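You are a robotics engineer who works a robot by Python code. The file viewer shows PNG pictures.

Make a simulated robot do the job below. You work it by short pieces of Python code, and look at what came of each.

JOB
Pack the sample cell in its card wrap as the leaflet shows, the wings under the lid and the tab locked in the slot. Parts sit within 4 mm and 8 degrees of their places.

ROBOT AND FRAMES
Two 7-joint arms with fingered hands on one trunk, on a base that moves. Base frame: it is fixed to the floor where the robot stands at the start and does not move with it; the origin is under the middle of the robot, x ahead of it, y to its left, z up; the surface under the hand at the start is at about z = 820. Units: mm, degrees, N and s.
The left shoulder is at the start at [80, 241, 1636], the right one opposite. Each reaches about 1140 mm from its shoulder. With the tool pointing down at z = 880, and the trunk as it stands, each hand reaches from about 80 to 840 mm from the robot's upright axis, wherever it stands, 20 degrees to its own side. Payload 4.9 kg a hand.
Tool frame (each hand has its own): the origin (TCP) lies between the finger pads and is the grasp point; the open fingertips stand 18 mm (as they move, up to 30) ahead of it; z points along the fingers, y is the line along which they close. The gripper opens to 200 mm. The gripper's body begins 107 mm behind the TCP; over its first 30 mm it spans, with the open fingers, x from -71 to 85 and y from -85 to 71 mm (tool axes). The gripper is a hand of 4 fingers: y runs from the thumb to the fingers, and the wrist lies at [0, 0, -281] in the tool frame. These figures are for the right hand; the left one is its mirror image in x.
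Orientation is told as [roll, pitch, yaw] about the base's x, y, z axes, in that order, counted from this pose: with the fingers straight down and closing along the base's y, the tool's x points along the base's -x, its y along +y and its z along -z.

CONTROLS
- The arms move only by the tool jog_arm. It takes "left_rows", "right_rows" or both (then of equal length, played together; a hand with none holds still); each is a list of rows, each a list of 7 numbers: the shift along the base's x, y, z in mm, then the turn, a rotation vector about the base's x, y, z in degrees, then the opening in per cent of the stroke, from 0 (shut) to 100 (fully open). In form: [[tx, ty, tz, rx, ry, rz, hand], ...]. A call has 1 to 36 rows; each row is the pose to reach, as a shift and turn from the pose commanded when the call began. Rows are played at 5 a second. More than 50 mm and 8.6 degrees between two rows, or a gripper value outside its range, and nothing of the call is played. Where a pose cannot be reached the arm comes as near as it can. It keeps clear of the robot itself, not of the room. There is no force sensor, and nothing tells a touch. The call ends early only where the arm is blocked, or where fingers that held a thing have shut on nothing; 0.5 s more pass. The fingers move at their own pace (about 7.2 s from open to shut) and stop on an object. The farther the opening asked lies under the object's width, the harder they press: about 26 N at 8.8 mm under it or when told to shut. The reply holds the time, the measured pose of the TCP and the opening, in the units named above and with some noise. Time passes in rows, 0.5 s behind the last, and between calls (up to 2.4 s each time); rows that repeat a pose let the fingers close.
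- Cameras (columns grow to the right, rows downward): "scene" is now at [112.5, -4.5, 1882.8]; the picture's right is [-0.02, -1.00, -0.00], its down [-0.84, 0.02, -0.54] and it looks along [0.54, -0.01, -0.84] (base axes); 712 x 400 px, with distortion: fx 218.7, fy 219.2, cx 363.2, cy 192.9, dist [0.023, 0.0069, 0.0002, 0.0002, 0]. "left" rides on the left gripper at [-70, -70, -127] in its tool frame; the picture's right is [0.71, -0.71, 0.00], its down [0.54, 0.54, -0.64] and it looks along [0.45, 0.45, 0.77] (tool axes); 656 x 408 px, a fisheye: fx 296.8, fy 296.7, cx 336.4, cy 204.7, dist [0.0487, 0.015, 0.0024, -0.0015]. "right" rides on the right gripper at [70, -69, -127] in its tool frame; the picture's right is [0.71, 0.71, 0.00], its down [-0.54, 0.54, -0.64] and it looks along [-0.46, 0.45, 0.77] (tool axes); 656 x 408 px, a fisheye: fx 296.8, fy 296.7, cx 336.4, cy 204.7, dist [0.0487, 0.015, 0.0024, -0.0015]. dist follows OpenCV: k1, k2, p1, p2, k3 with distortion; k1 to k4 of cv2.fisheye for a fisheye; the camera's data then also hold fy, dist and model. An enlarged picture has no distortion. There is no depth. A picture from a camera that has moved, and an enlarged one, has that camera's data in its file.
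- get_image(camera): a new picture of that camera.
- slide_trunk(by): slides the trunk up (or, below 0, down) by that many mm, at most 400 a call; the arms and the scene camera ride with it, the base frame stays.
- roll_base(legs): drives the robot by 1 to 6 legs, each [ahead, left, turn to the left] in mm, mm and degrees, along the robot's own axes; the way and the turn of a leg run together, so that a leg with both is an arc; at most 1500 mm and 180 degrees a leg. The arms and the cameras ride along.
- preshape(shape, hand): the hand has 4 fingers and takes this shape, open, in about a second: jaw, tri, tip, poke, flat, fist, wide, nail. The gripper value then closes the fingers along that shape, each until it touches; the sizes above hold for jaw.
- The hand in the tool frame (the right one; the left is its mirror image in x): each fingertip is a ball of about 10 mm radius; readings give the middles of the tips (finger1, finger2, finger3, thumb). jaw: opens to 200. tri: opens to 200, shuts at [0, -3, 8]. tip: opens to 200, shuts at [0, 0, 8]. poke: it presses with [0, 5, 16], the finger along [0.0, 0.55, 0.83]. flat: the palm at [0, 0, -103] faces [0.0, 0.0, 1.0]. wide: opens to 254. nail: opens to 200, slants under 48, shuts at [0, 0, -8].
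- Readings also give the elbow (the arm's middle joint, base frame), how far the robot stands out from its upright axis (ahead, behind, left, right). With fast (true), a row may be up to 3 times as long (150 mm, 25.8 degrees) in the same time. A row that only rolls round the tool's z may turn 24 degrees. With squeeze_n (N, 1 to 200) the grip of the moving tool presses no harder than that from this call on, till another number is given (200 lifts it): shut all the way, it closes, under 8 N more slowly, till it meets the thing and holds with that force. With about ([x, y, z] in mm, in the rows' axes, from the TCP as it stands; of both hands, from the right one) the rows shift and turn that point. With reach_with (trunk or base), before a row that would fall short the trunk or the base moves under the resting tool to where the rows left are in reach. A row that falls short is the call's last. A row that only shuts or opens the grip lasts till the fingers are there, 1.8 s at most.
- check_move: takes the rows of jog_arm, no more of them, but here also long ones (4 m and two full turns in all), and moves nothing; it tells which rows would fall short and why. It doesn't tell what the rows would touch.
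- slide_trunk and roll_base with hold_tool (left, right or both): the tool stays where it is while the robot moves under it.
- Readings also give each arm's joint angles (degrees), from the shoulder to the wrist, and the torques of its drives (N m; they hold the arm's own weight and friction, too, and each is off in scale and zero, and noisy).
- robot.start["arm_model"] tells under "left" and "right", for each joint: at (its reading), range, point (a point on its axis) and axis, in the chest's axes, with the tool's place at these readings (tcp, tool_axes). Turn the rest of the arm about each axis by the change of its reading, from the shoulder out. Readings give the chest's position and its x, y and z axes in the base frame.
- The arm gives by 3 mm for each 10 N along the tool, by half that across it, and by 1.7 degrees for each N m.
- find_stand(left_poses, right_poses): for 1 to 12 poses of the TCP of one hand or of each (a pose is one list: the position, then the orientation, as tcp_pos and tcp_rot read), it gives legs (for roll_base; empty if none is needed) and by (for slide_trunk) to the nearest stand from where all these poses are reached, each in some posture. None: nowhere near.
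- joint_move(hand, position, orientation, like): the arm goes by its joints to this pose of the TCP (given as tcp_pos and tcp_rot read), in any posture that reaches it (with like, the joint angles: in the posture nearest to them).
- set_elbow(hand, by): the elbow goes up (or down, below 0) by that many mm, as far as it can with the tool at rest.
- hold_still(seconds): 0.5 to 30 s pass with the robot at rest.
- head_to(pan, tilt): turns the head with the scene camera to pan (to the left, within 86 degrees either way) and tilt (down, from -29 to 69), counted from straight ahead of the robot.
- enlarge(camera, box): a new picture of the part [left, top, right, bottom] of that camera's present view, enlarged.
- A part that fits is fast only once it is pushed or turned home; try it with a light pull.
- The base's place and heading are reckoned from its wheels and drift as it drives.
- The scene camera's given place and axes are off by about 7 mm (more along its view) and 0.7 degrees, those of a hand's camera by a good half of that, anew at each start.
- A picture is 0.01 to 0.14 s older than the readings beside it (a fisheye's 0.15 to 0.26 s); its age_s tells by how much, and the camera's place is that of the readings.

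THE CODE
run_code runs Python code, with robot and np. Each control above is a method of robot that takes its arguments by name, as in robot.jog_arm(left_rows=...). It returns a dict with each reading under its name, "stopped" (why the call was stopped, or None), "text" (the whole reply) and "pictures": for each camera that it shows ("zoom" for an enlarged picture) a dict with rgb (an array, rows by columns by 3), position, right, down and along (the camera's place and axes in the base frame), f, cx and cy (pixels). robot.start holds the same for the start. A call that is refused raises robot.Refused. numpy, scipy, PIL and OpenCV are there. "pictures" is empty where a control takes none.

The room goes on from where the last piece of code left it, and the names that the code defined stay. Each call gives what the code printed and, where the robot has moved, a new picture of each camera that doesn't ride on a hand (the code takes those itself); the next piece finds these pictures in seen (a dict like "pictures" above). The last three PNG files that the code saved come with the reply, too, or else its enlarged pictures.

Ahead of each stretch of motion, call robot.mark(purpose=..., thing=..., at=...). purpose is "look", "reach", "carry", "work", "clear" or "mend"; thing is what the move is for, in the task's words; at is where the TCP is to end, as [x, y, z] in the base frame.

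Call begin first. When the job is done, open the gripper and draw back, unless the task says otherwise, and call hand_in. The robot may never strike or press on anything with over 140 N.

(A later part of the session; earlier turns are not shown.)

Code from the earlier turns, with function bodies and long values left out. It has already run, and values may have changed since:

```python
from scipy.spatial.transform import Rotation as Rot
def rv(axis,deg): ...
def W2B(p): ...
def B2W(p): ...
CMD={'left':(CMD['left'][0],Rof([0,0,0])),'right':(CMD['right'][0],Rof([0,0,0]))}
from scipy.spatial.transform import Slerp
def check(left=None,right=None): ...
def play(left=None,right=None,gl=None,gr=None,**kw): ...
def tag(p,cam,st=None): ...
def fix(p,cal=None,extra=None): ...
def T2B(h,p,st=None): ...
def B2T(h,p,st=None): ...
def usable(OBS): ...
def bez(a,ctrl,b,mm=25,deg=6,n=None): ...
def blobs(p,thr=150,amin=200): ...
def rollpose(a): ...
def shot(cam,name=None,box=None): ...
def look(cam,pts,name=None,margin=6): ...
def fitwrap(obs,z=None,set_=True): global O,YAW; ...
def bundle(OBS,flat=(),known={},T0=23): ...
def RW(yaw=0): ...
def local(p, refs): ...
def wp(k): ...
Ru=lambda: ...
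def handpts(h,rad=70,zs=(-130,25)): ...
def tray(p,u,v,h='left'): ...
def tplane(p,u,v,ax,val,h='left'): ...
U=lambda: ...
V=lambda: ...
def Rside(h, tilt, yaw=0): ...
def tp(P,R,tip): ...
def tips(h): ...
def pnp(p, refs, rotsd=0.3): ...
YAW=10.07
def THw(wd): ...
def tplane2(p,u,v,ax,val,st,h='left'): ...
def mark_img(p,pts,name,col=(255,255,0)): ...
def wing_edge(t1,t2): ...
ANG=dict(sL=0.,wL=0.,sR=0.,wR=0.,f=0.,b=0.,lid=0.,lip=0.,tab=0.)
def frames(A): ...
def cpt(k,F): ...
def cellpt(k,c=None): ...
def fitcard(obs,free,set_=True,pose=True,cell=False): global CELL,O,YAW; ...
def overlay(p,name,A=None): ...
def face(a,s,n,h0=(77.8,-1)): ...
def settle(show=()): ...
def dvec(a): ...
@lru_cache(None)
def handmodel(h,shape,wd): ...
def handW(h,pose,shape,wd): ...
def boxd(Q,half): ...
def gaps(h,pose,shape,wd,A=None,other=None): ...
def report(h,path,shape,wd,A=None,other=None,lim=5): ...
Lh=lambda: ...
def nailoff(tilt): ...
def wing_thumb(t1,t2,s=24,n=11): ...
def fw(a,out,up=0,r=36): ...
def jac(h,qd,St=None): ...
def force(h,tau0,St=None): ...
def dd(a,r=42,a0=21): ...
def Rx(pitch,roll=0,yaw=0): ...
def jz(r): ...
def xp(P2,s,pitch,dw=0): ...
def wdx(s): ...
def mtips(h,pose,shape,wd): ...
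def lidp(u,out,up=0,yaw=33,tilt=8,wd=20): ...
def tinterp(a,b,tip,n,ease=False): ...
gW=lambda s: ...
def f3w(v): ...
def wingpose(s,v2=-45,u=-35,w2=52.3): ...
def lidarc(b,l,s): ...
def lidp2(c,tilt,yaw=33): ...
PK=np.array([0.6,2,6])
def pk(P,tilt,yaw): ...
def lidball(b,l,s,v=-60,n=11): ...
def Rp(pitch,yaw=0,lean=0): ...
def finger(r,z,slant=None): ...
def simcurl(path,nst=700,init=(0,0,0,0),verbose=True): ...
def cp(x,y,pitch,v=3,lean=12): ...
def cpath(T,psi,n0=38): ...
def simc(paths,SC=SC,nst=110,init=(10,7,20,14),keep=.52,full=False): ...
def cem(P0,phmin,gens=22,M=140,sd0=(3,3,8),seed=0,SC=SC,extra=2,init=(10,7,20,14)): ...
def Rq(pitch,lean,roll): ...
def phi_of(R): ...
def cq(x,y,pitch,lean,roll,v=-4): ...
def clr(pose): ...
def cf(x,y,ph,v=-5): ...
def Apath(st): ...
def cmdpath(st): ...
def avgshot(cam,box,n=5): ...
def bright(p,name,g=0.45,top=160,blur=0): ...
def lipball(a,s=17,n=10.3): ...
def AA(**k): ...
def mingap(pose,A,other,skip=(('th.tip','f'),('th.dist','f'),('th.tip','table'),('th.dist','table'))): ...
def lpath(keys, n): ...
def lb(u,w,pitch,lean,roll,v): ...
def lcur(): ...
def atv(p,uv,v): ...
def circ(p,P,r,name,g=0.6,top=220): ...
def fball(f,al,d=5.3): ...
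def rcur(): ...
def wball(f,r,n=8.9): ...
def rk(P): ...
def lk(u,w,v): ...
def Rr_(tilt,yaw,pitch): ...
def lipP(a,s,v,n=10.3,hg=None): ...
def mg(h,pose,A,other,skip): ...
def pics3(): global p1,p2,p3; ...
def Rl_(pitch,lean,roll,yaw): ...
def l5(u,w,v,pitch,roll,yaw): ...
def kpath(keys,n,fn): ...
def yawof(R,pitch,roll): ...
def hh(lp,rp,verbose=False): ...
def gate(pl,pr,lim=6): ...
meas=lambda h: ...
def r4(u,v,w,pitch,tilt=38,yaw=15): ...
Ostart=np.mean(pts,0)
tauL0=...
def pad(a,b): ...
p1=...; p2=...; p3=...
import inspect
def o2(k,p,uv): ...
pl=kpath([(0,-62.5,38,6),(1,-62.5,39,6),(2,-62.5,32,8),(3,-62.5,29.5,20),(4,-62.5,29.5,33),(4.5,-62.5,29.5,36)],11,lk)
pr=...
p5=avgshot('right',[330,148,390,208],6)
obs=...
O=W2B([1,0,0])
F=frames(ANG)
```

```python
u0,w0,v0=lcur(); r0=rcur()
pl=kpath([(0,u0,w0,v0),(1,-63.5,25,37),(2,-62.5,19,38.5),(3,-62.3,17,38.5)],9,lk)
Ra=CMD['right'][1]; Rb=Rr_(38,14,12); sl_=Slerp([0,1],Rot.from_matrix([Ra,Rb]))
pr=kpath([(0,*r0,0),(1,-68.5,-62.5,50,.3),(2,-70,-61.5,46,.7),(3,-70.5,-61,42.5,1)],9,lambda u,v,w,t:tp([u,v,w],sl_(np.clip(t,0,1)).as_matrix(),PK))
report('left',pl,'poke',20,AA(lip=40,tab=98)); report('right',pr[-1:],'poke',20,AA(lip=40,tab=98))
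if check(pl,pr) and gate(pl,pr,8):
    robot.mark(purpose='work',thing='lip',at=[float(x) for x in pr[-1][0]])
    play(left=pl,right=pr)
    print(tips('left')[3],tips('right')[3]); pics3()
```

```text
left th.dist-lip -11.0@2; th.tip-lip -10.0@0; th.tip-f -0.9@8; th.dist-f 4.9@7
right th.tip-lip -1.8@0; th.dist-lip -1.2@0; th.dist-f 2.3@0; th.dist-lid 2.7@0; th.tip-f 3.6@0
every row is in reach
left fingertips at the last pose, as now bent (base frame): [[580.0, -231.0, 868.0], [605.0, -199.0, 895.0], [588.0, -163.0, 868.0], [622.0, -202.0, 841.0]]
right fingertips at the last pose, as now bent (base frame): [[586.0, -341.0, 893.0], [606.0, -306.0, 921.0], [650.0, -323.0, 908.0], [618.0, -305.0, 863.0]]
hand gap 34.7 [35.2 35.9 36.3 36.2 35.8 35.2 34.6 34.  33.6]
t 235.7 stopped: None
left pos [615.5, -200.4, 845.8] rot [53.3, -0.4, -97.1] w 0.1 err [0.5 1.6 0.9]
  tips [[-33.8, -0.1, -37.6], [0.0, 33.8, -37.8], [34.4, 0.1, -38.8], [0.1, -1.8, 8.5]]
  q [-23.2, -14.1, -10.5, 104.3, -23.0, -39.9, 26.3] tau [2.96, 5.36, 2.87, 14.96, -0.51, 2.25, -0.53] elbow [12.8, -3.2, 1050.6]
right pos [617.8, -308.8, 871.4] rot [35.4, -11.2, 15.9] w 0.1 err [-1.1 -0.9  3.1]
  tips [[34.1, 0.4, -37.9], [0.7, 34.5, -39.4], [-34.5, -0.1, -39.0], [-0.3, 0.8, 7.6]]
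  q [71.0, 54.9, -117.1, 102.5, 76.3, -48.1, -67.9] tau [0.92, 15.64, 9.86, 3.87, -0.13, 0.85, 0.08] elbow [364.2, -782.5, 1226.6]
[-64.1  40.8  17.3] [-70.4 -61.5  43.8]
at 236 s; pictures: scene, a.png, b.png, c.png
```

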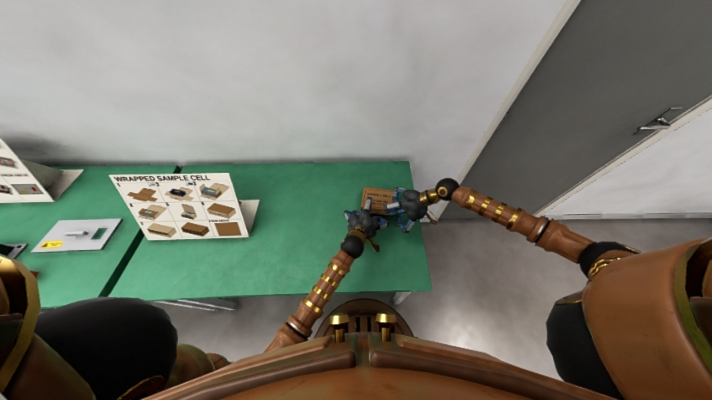

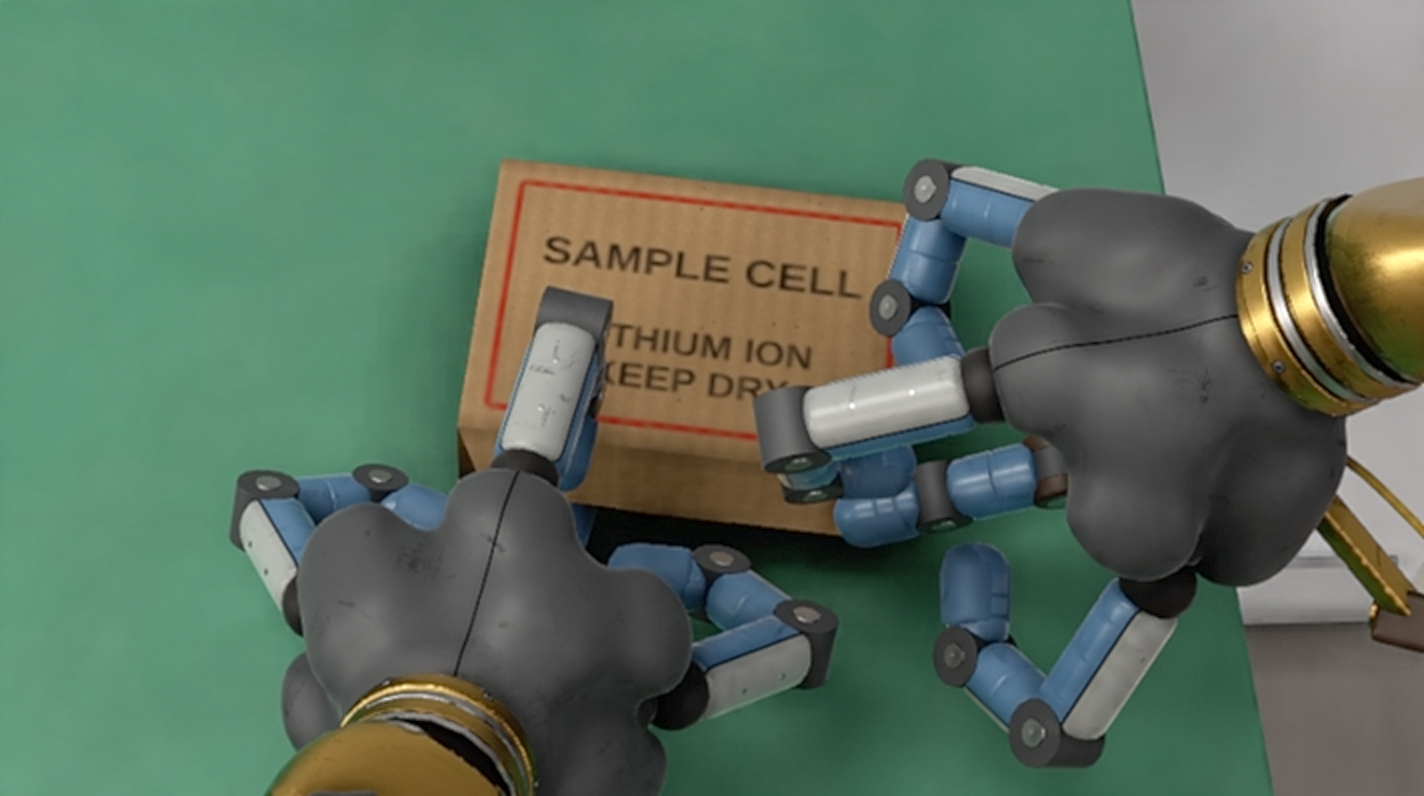

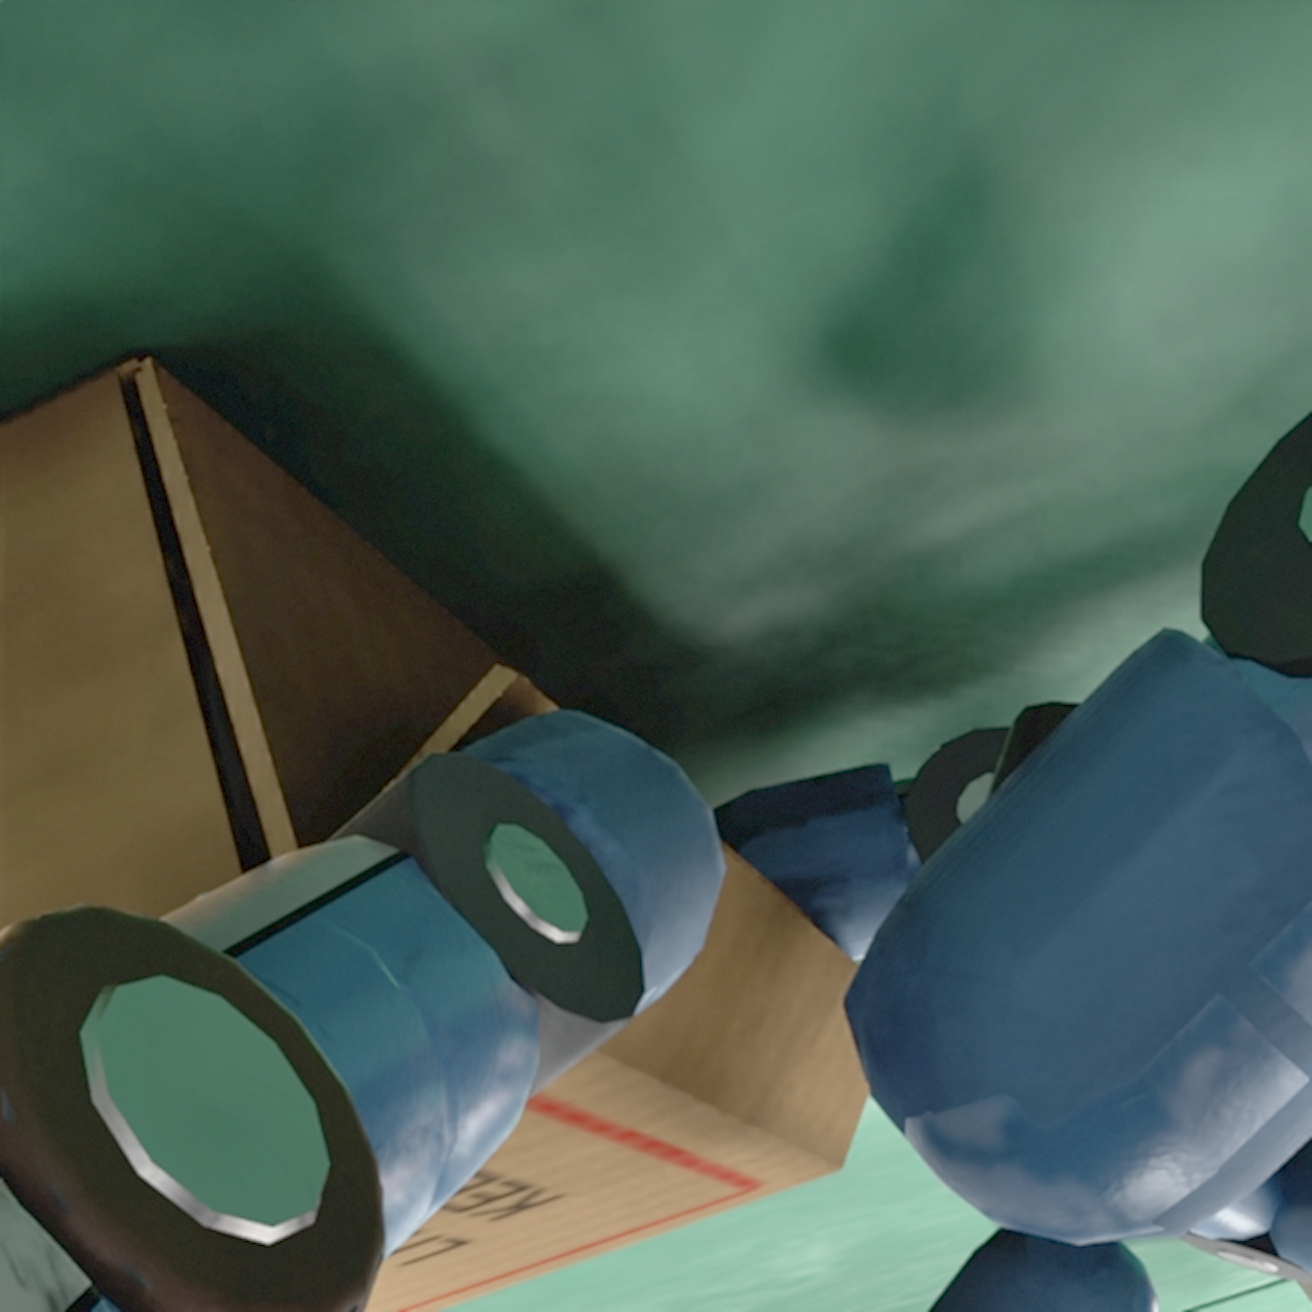

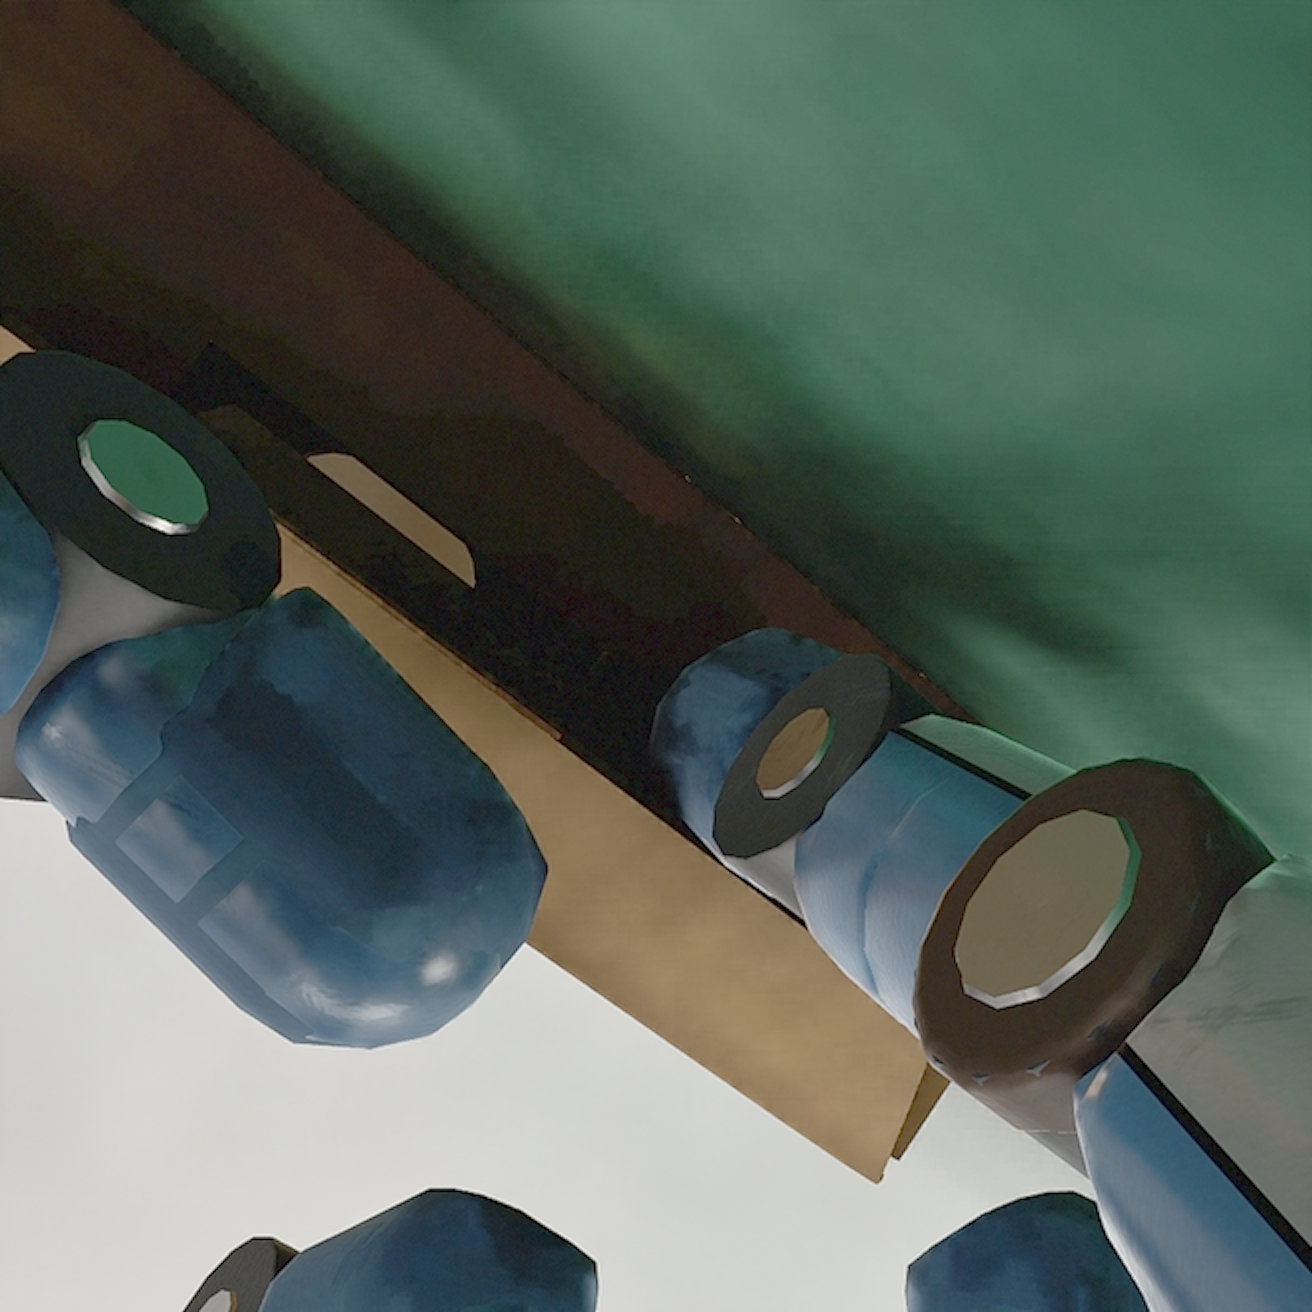

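```python
O=W2B([.8,.3,0]); YAW-=.7
u0,w0,v0=lcur(); r0=rcur(); RR=CMD['right'][1]
pl=kpath([(0,u0,w0,v0),(1,-66,14,v0),(2,-78,14,v0-1),(3,-88,18,32),(3.6,-90,22,28)],9,lk)
pr=kpath([(0,*r0),(1,-70,-62,41),(2,-69,-62,39),(3,-67.3,-62,36.7),(3.6,-66.8,-62,36)],9,lambda u,v,w:rk([u,v,w]))
report('left',pl,'poke',20,AA(lip=45,tab=98)); report('right',pr[-1:],'poke',20,AA(lip=70,tab=98))
if check(pl,pr) and gate(pl,pr,8):
    robot.mark(purpose='work',thing='lip',at=[float(x) for x in pr[-1][0]])
    play(left=pl,right=pr)
    print(tips('left')[3],tips('right')[3]); pics3()
    p4=avgshot('left',[260,110,355,205],6); bright(p4,'a.png',g=.6,top=80)
```

```text
left th.dist-lip -3.1@0; th.tip-lip -1.7@0; th.tip-f 0.9@0
right th.dist-lip -3.5@0; th.dist-f -3.3@0; th.tip-lip -2.7@0; th.dist-lid -2.1@0; th.tip-f 0.1@0; th.dist-sR 0.5@0; th.tip-lid 3.1@0; th.mid-lid 3.6@0; th.dist-wR 4.3@0; th.mid-f 4.4@0
every row is in reach
left fingertips at the last pose, as now bent (base frame): [[554.0, -240.0, 873.0], [579.0, -209.0, 900.0], [562.0, -173.0, 873.0], [595.0, -212.0, 844.0]]
right fingertips at the last pose, as now bent (base frame): [[590.0, -340.0, 887.0], [610.0, -305.0, 914.0], [654.0, -323.0, 901.0], [622.0, -304.0, 857.0]]
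hand gap 33.6 [33.6 33.7 33.8 34.3 35.3 36.3 37.1 36.7 35.4]
t 238.2 stopped: None
left pos [588.1, -211.8, 848.7] rot [53.4, -0.4, -97.1] w 0.1 err [-0.6  0.  -1.2]
  tips [[-33.8, -0.1, -37.6], [0.0, 33.8, -37.8], [34.4, 0.1, -38.8], [0.0, -0.1, 8.3]]
  q [-23.0, -16.9, -12.7, 107.0, -26.2, -40.7, 29.0] tau [2.28, 3.51, 2.46, 13.74, -0.33, 2.11, -0.69] elbow [-8.4, -0.5, 1053.2]
right pos [620.0, -308.9, 863.8] rot [35.3, -11.2, 16.0] w 0.1 err [-2.6 -1.2  2. ]
  tips [[34.1, 0.4, -37.9], [0.7, 34.5, -39.4], [-34.5, -0.1, -39.0], [-0.3, 0.8, 7.6]]
  q [70.6, 54.5, -117.1, 101.2, 76.7, -48.0, -68.9] tau [0.54, 16.78, 11.44, 4.47, -0.02, 1.71, 0.01] elbow [365.8, -778.1, 1222.3]
[-92.1  28.5  21.7] [-68.3 -62.9  36.2]
at 238 s; pictures: scene, b.png, c.png, a.png
```

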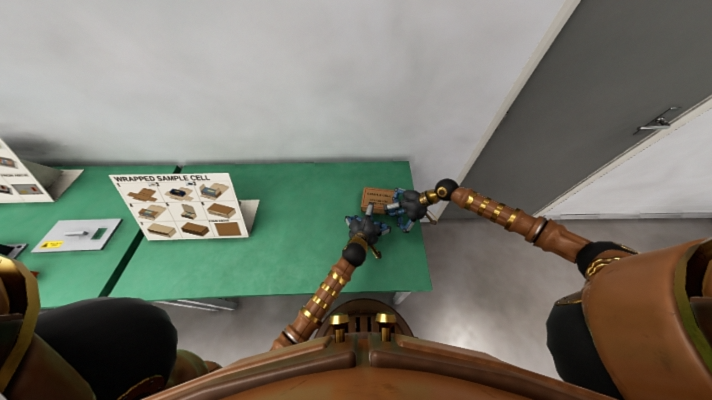

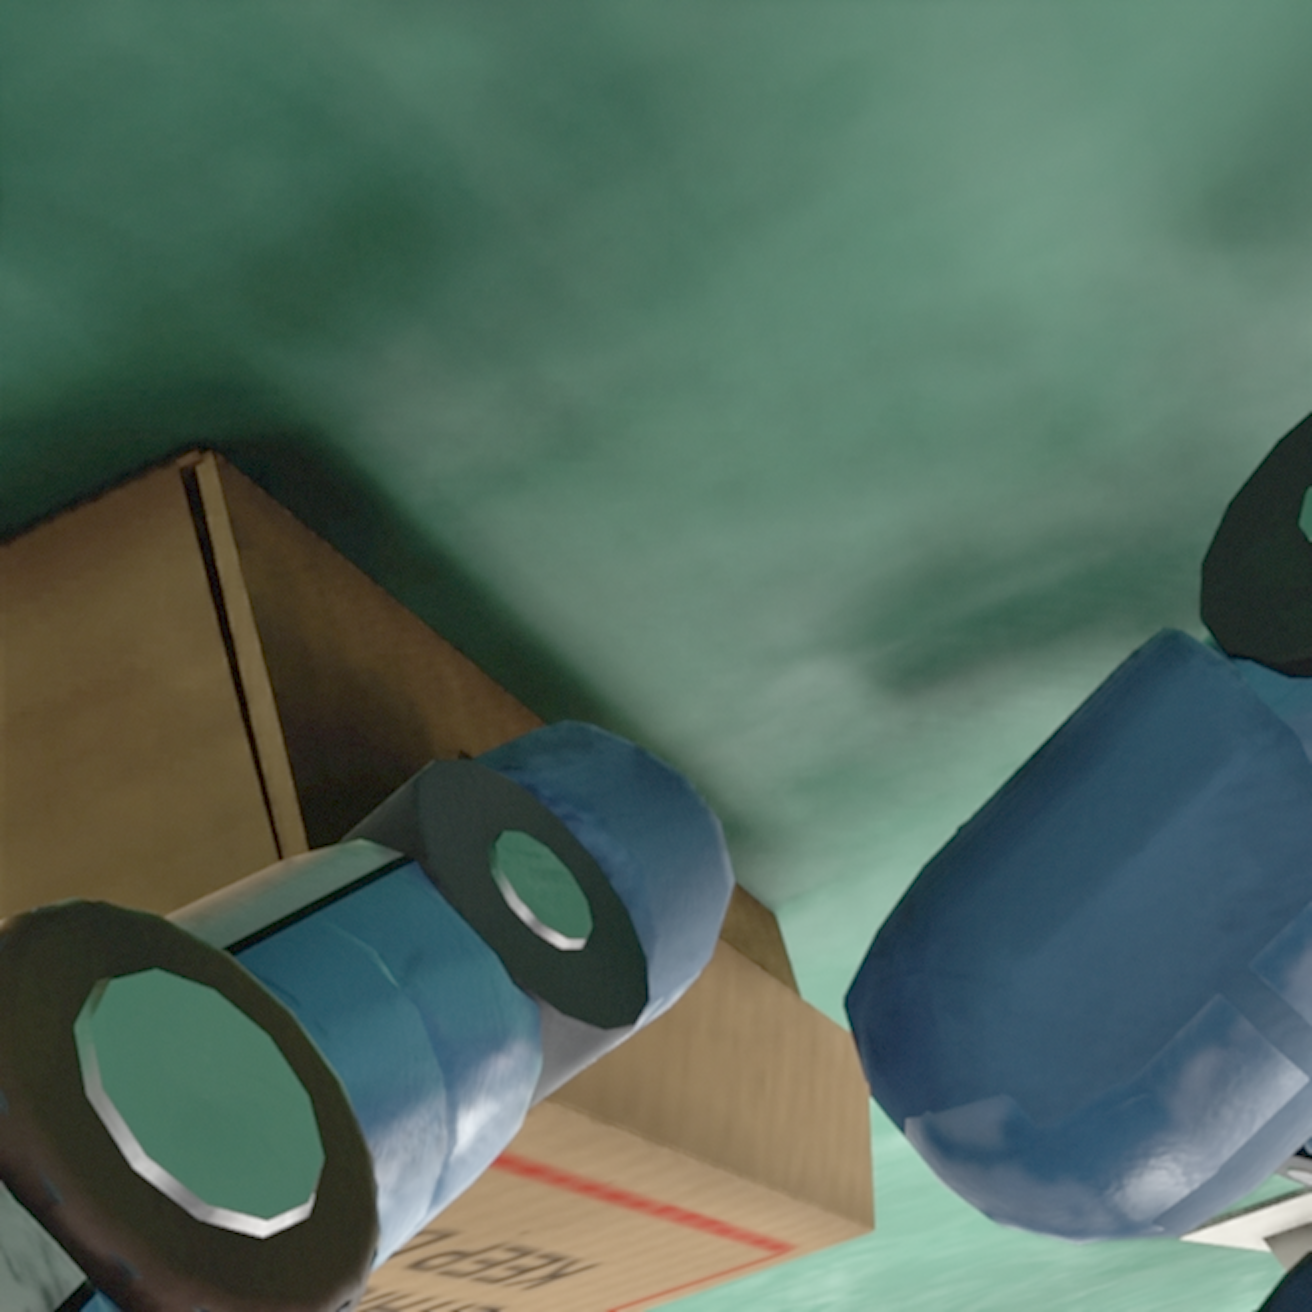

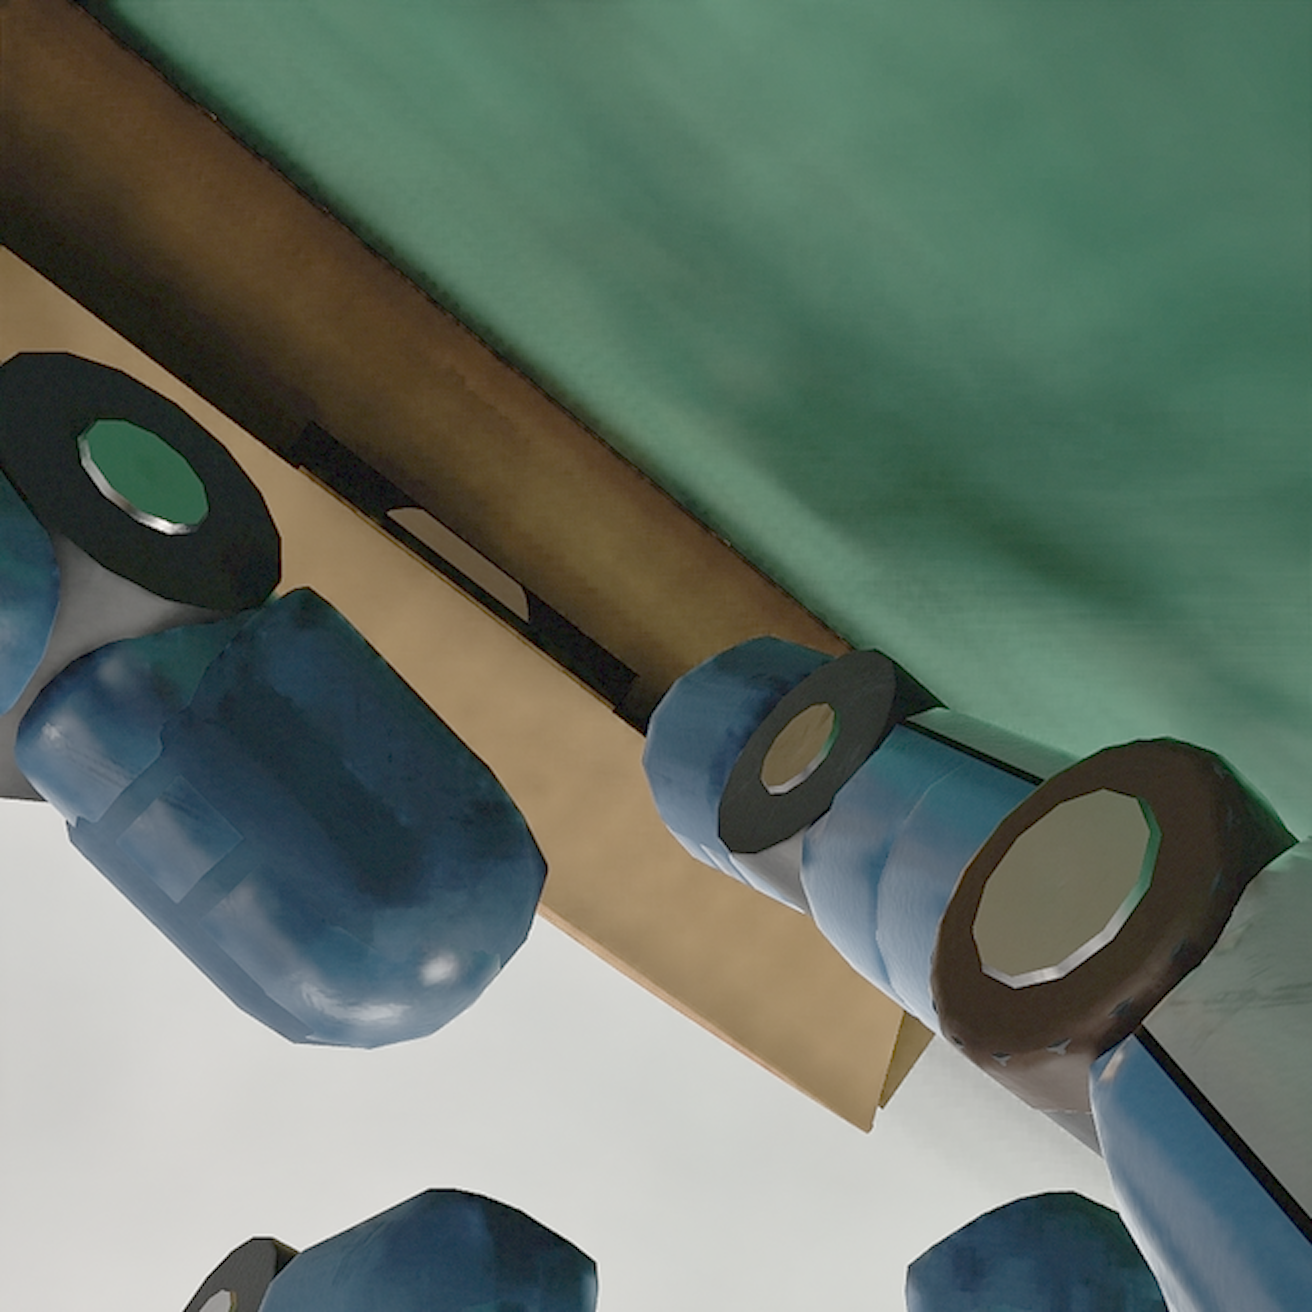

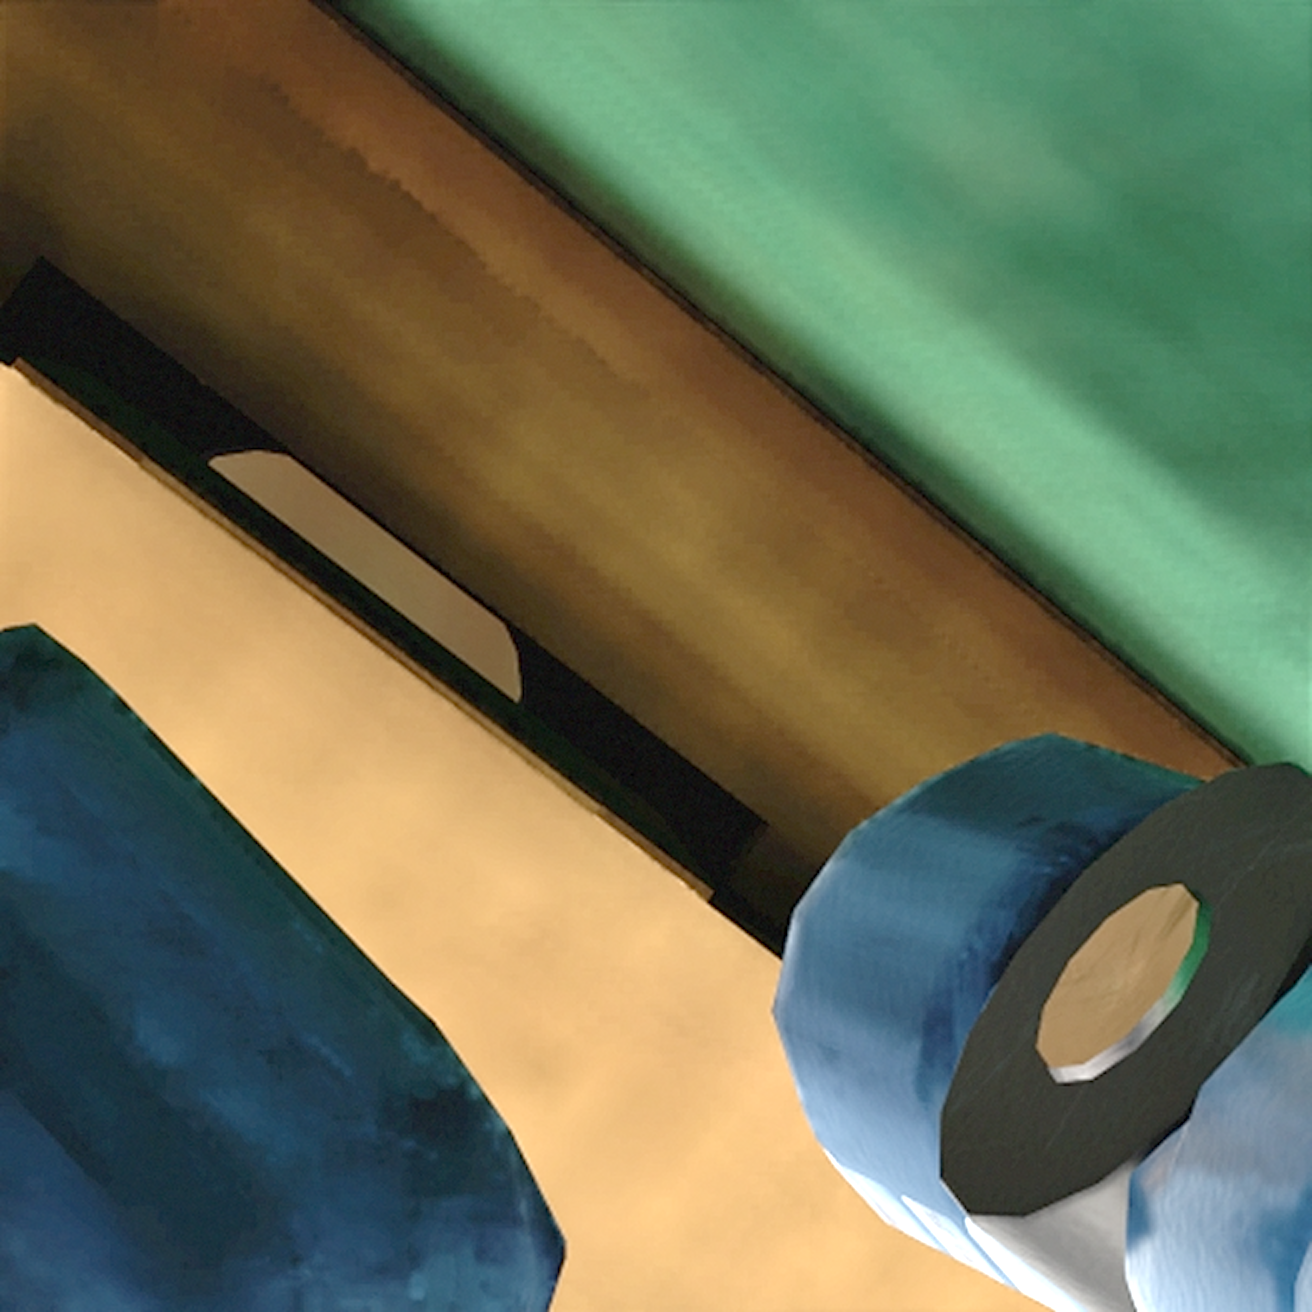

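```python
p4=avgshot('left',[258,120,322,184],10); bright(p4,'a.png',g=.8,top=14,blur=1.5)
bright(p1,'b.png',g=.7,top=230)
obs=[('slot2-',p3,(310,421)),('slot3-',p3,(636,676)),('tabR0-',p3,(300,466)),('tabL0-',p3,(614,707)),('lidL-',p3,(870,1132)),('fL-',p3,(884,1107)),
('bFR.',p2,(203,458)),('lipR',p2,(463,752)),('lidL-',p2,(874,1229))]
ANG.update(lip=60,tab=98)
fitcard(obs,['f','b','lid','lip'],set_=False)
```

```text
pose d [-1.4  3.6  0.6] cell [ 3.6  0.2 -0.3] {'f': (92.8, 1.9), 'b': (81.9, 1.1), 'lid': (98.4, 1.1), 'lip': (59.7, 1.9)} cam shifts {('left', 238.2): array([-0.1, -2.3, -1.7]), ('right', 238.2): array([0.1, 2.3, 0.4])} worst fL- 1.5
at 238 s; pictures: a.png, b.png
```

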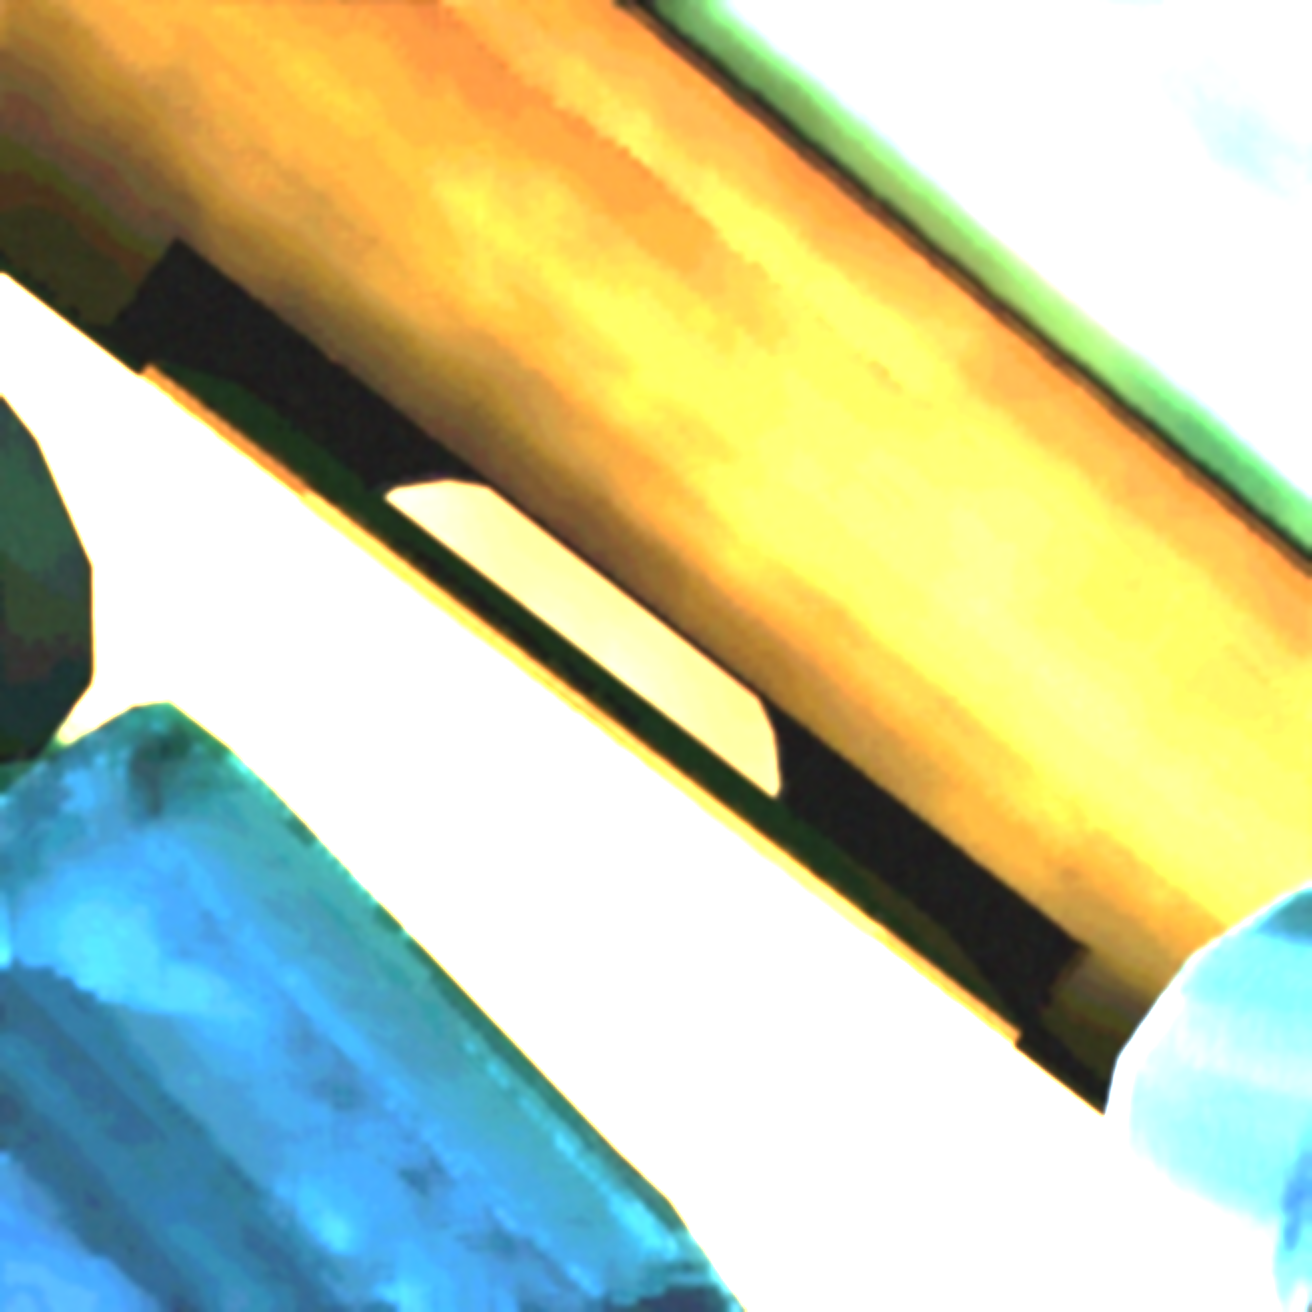

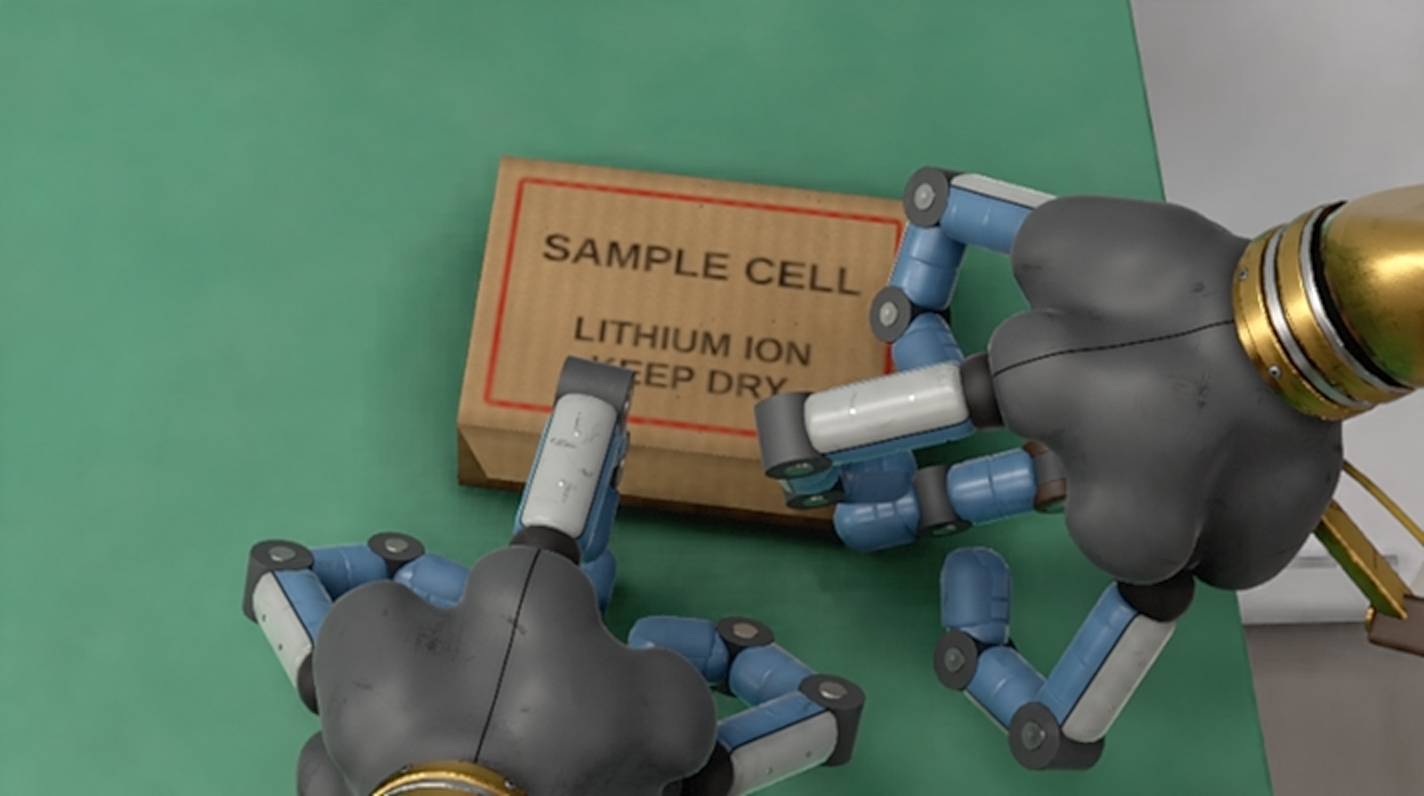

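```python
u0,w0,v0=lcur(); r0=rcur()
pl=kpath([(0,u0,w0,v0),(1,-85,32,24),(2,-76,38.5,20),(3,-69.3,36.3,19),(4,-67.3,31.5,19),(5,-65.3,27,19)],12,lk)
pr=kpath([(0,*r0),(3,*r0),(5,-66.5,-63,35)],12,lambda u,v,w:rk([u,v,w]))
report('left',pl[:7],'poke',20,AA(lip=60,tab=98))
if check(pl,pr) and gate(pl,pr,8):
    robot.mark(purpose='work',thing='tab',at=[float(x) for x in pl[-1][0]])
    play(left=pl,right=pr)
    print(tips('left')[3],tips('right')[3],force('left',tauL0)); pics3()
    p4=avgshot('left',[260,110,355,205],6); bright(p4,'a.png',g=.6,top=80)
```

```text
left th.tip-lip 2.3@6
every row is in reach
left fingertips at the last pose, as now bent (base frame): [[578.0, -249.0, 878.0], [603.0, -218.0, 905.0], [587.0, -182.0, 878.0], [620.0, -220.0, 850.0]]
right fingertips at the last pose, as now bent (base frame): [[590.0, -341.0, 886.0], [610.0, -306.0, 913.0], [654.0, -324.0, 900.0], [622.0, -304.0, 857.0]]
hand gap 35.4 [34.  32.5 30.9 28.2 24.7 22.8 22.  22.3 22.4 21.6 21.  20.4]
t 241.1 stopped: None
left pos [611.5, -218.2, 854.3] rot [53.4, -0.4, -97.1] w 0.1 err [-2.   2.2 -0.6]
  tips [[-33.8, -0.1, -37.6], [0.0, 33.8, -37.8], [34.4, 0.1, -38.8], [0.0, -0.1, 8.3]]
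  q [-22.9, -13.6, -13.1, 105.1, -25.4, -42.1, 28.7] tau [2.77, 5.79, 1.98, 14.98, -0.46, 2.2, -0.48] elbow [15.7, -7.7, 1050.9]
right pos [621.5, -310.4, 861.7] rot [35.2, -11.3, 16.1] w 0.1 err [-1.4 -1.7  0.9]
  tips [[34.1, 0.4, -37.9], [0.7, 34.5, -39.4], [-34.5, -0.1, -39.0], [-0.4, -3.4, 10.5]]
  q [70.6, 54.4, -117.1, 101.0, 76.7, -47.8, -69.2] tau [0.08, 16.84, 10.88, 5.39, 0.67, 1.18, 0.04] elbow [365.8, -778.1, 1222.3]
[-68.8  21.8  27.3] [-65.3 -65.8  29.4] (array([ 2.2, -0.7,  0.8]), array([ 0.4, -0. ,  0. ,  0.2,  0.4, -0. , -0. ]))
at 241 s; pictures: scene, b.png, c.png, a.png
```

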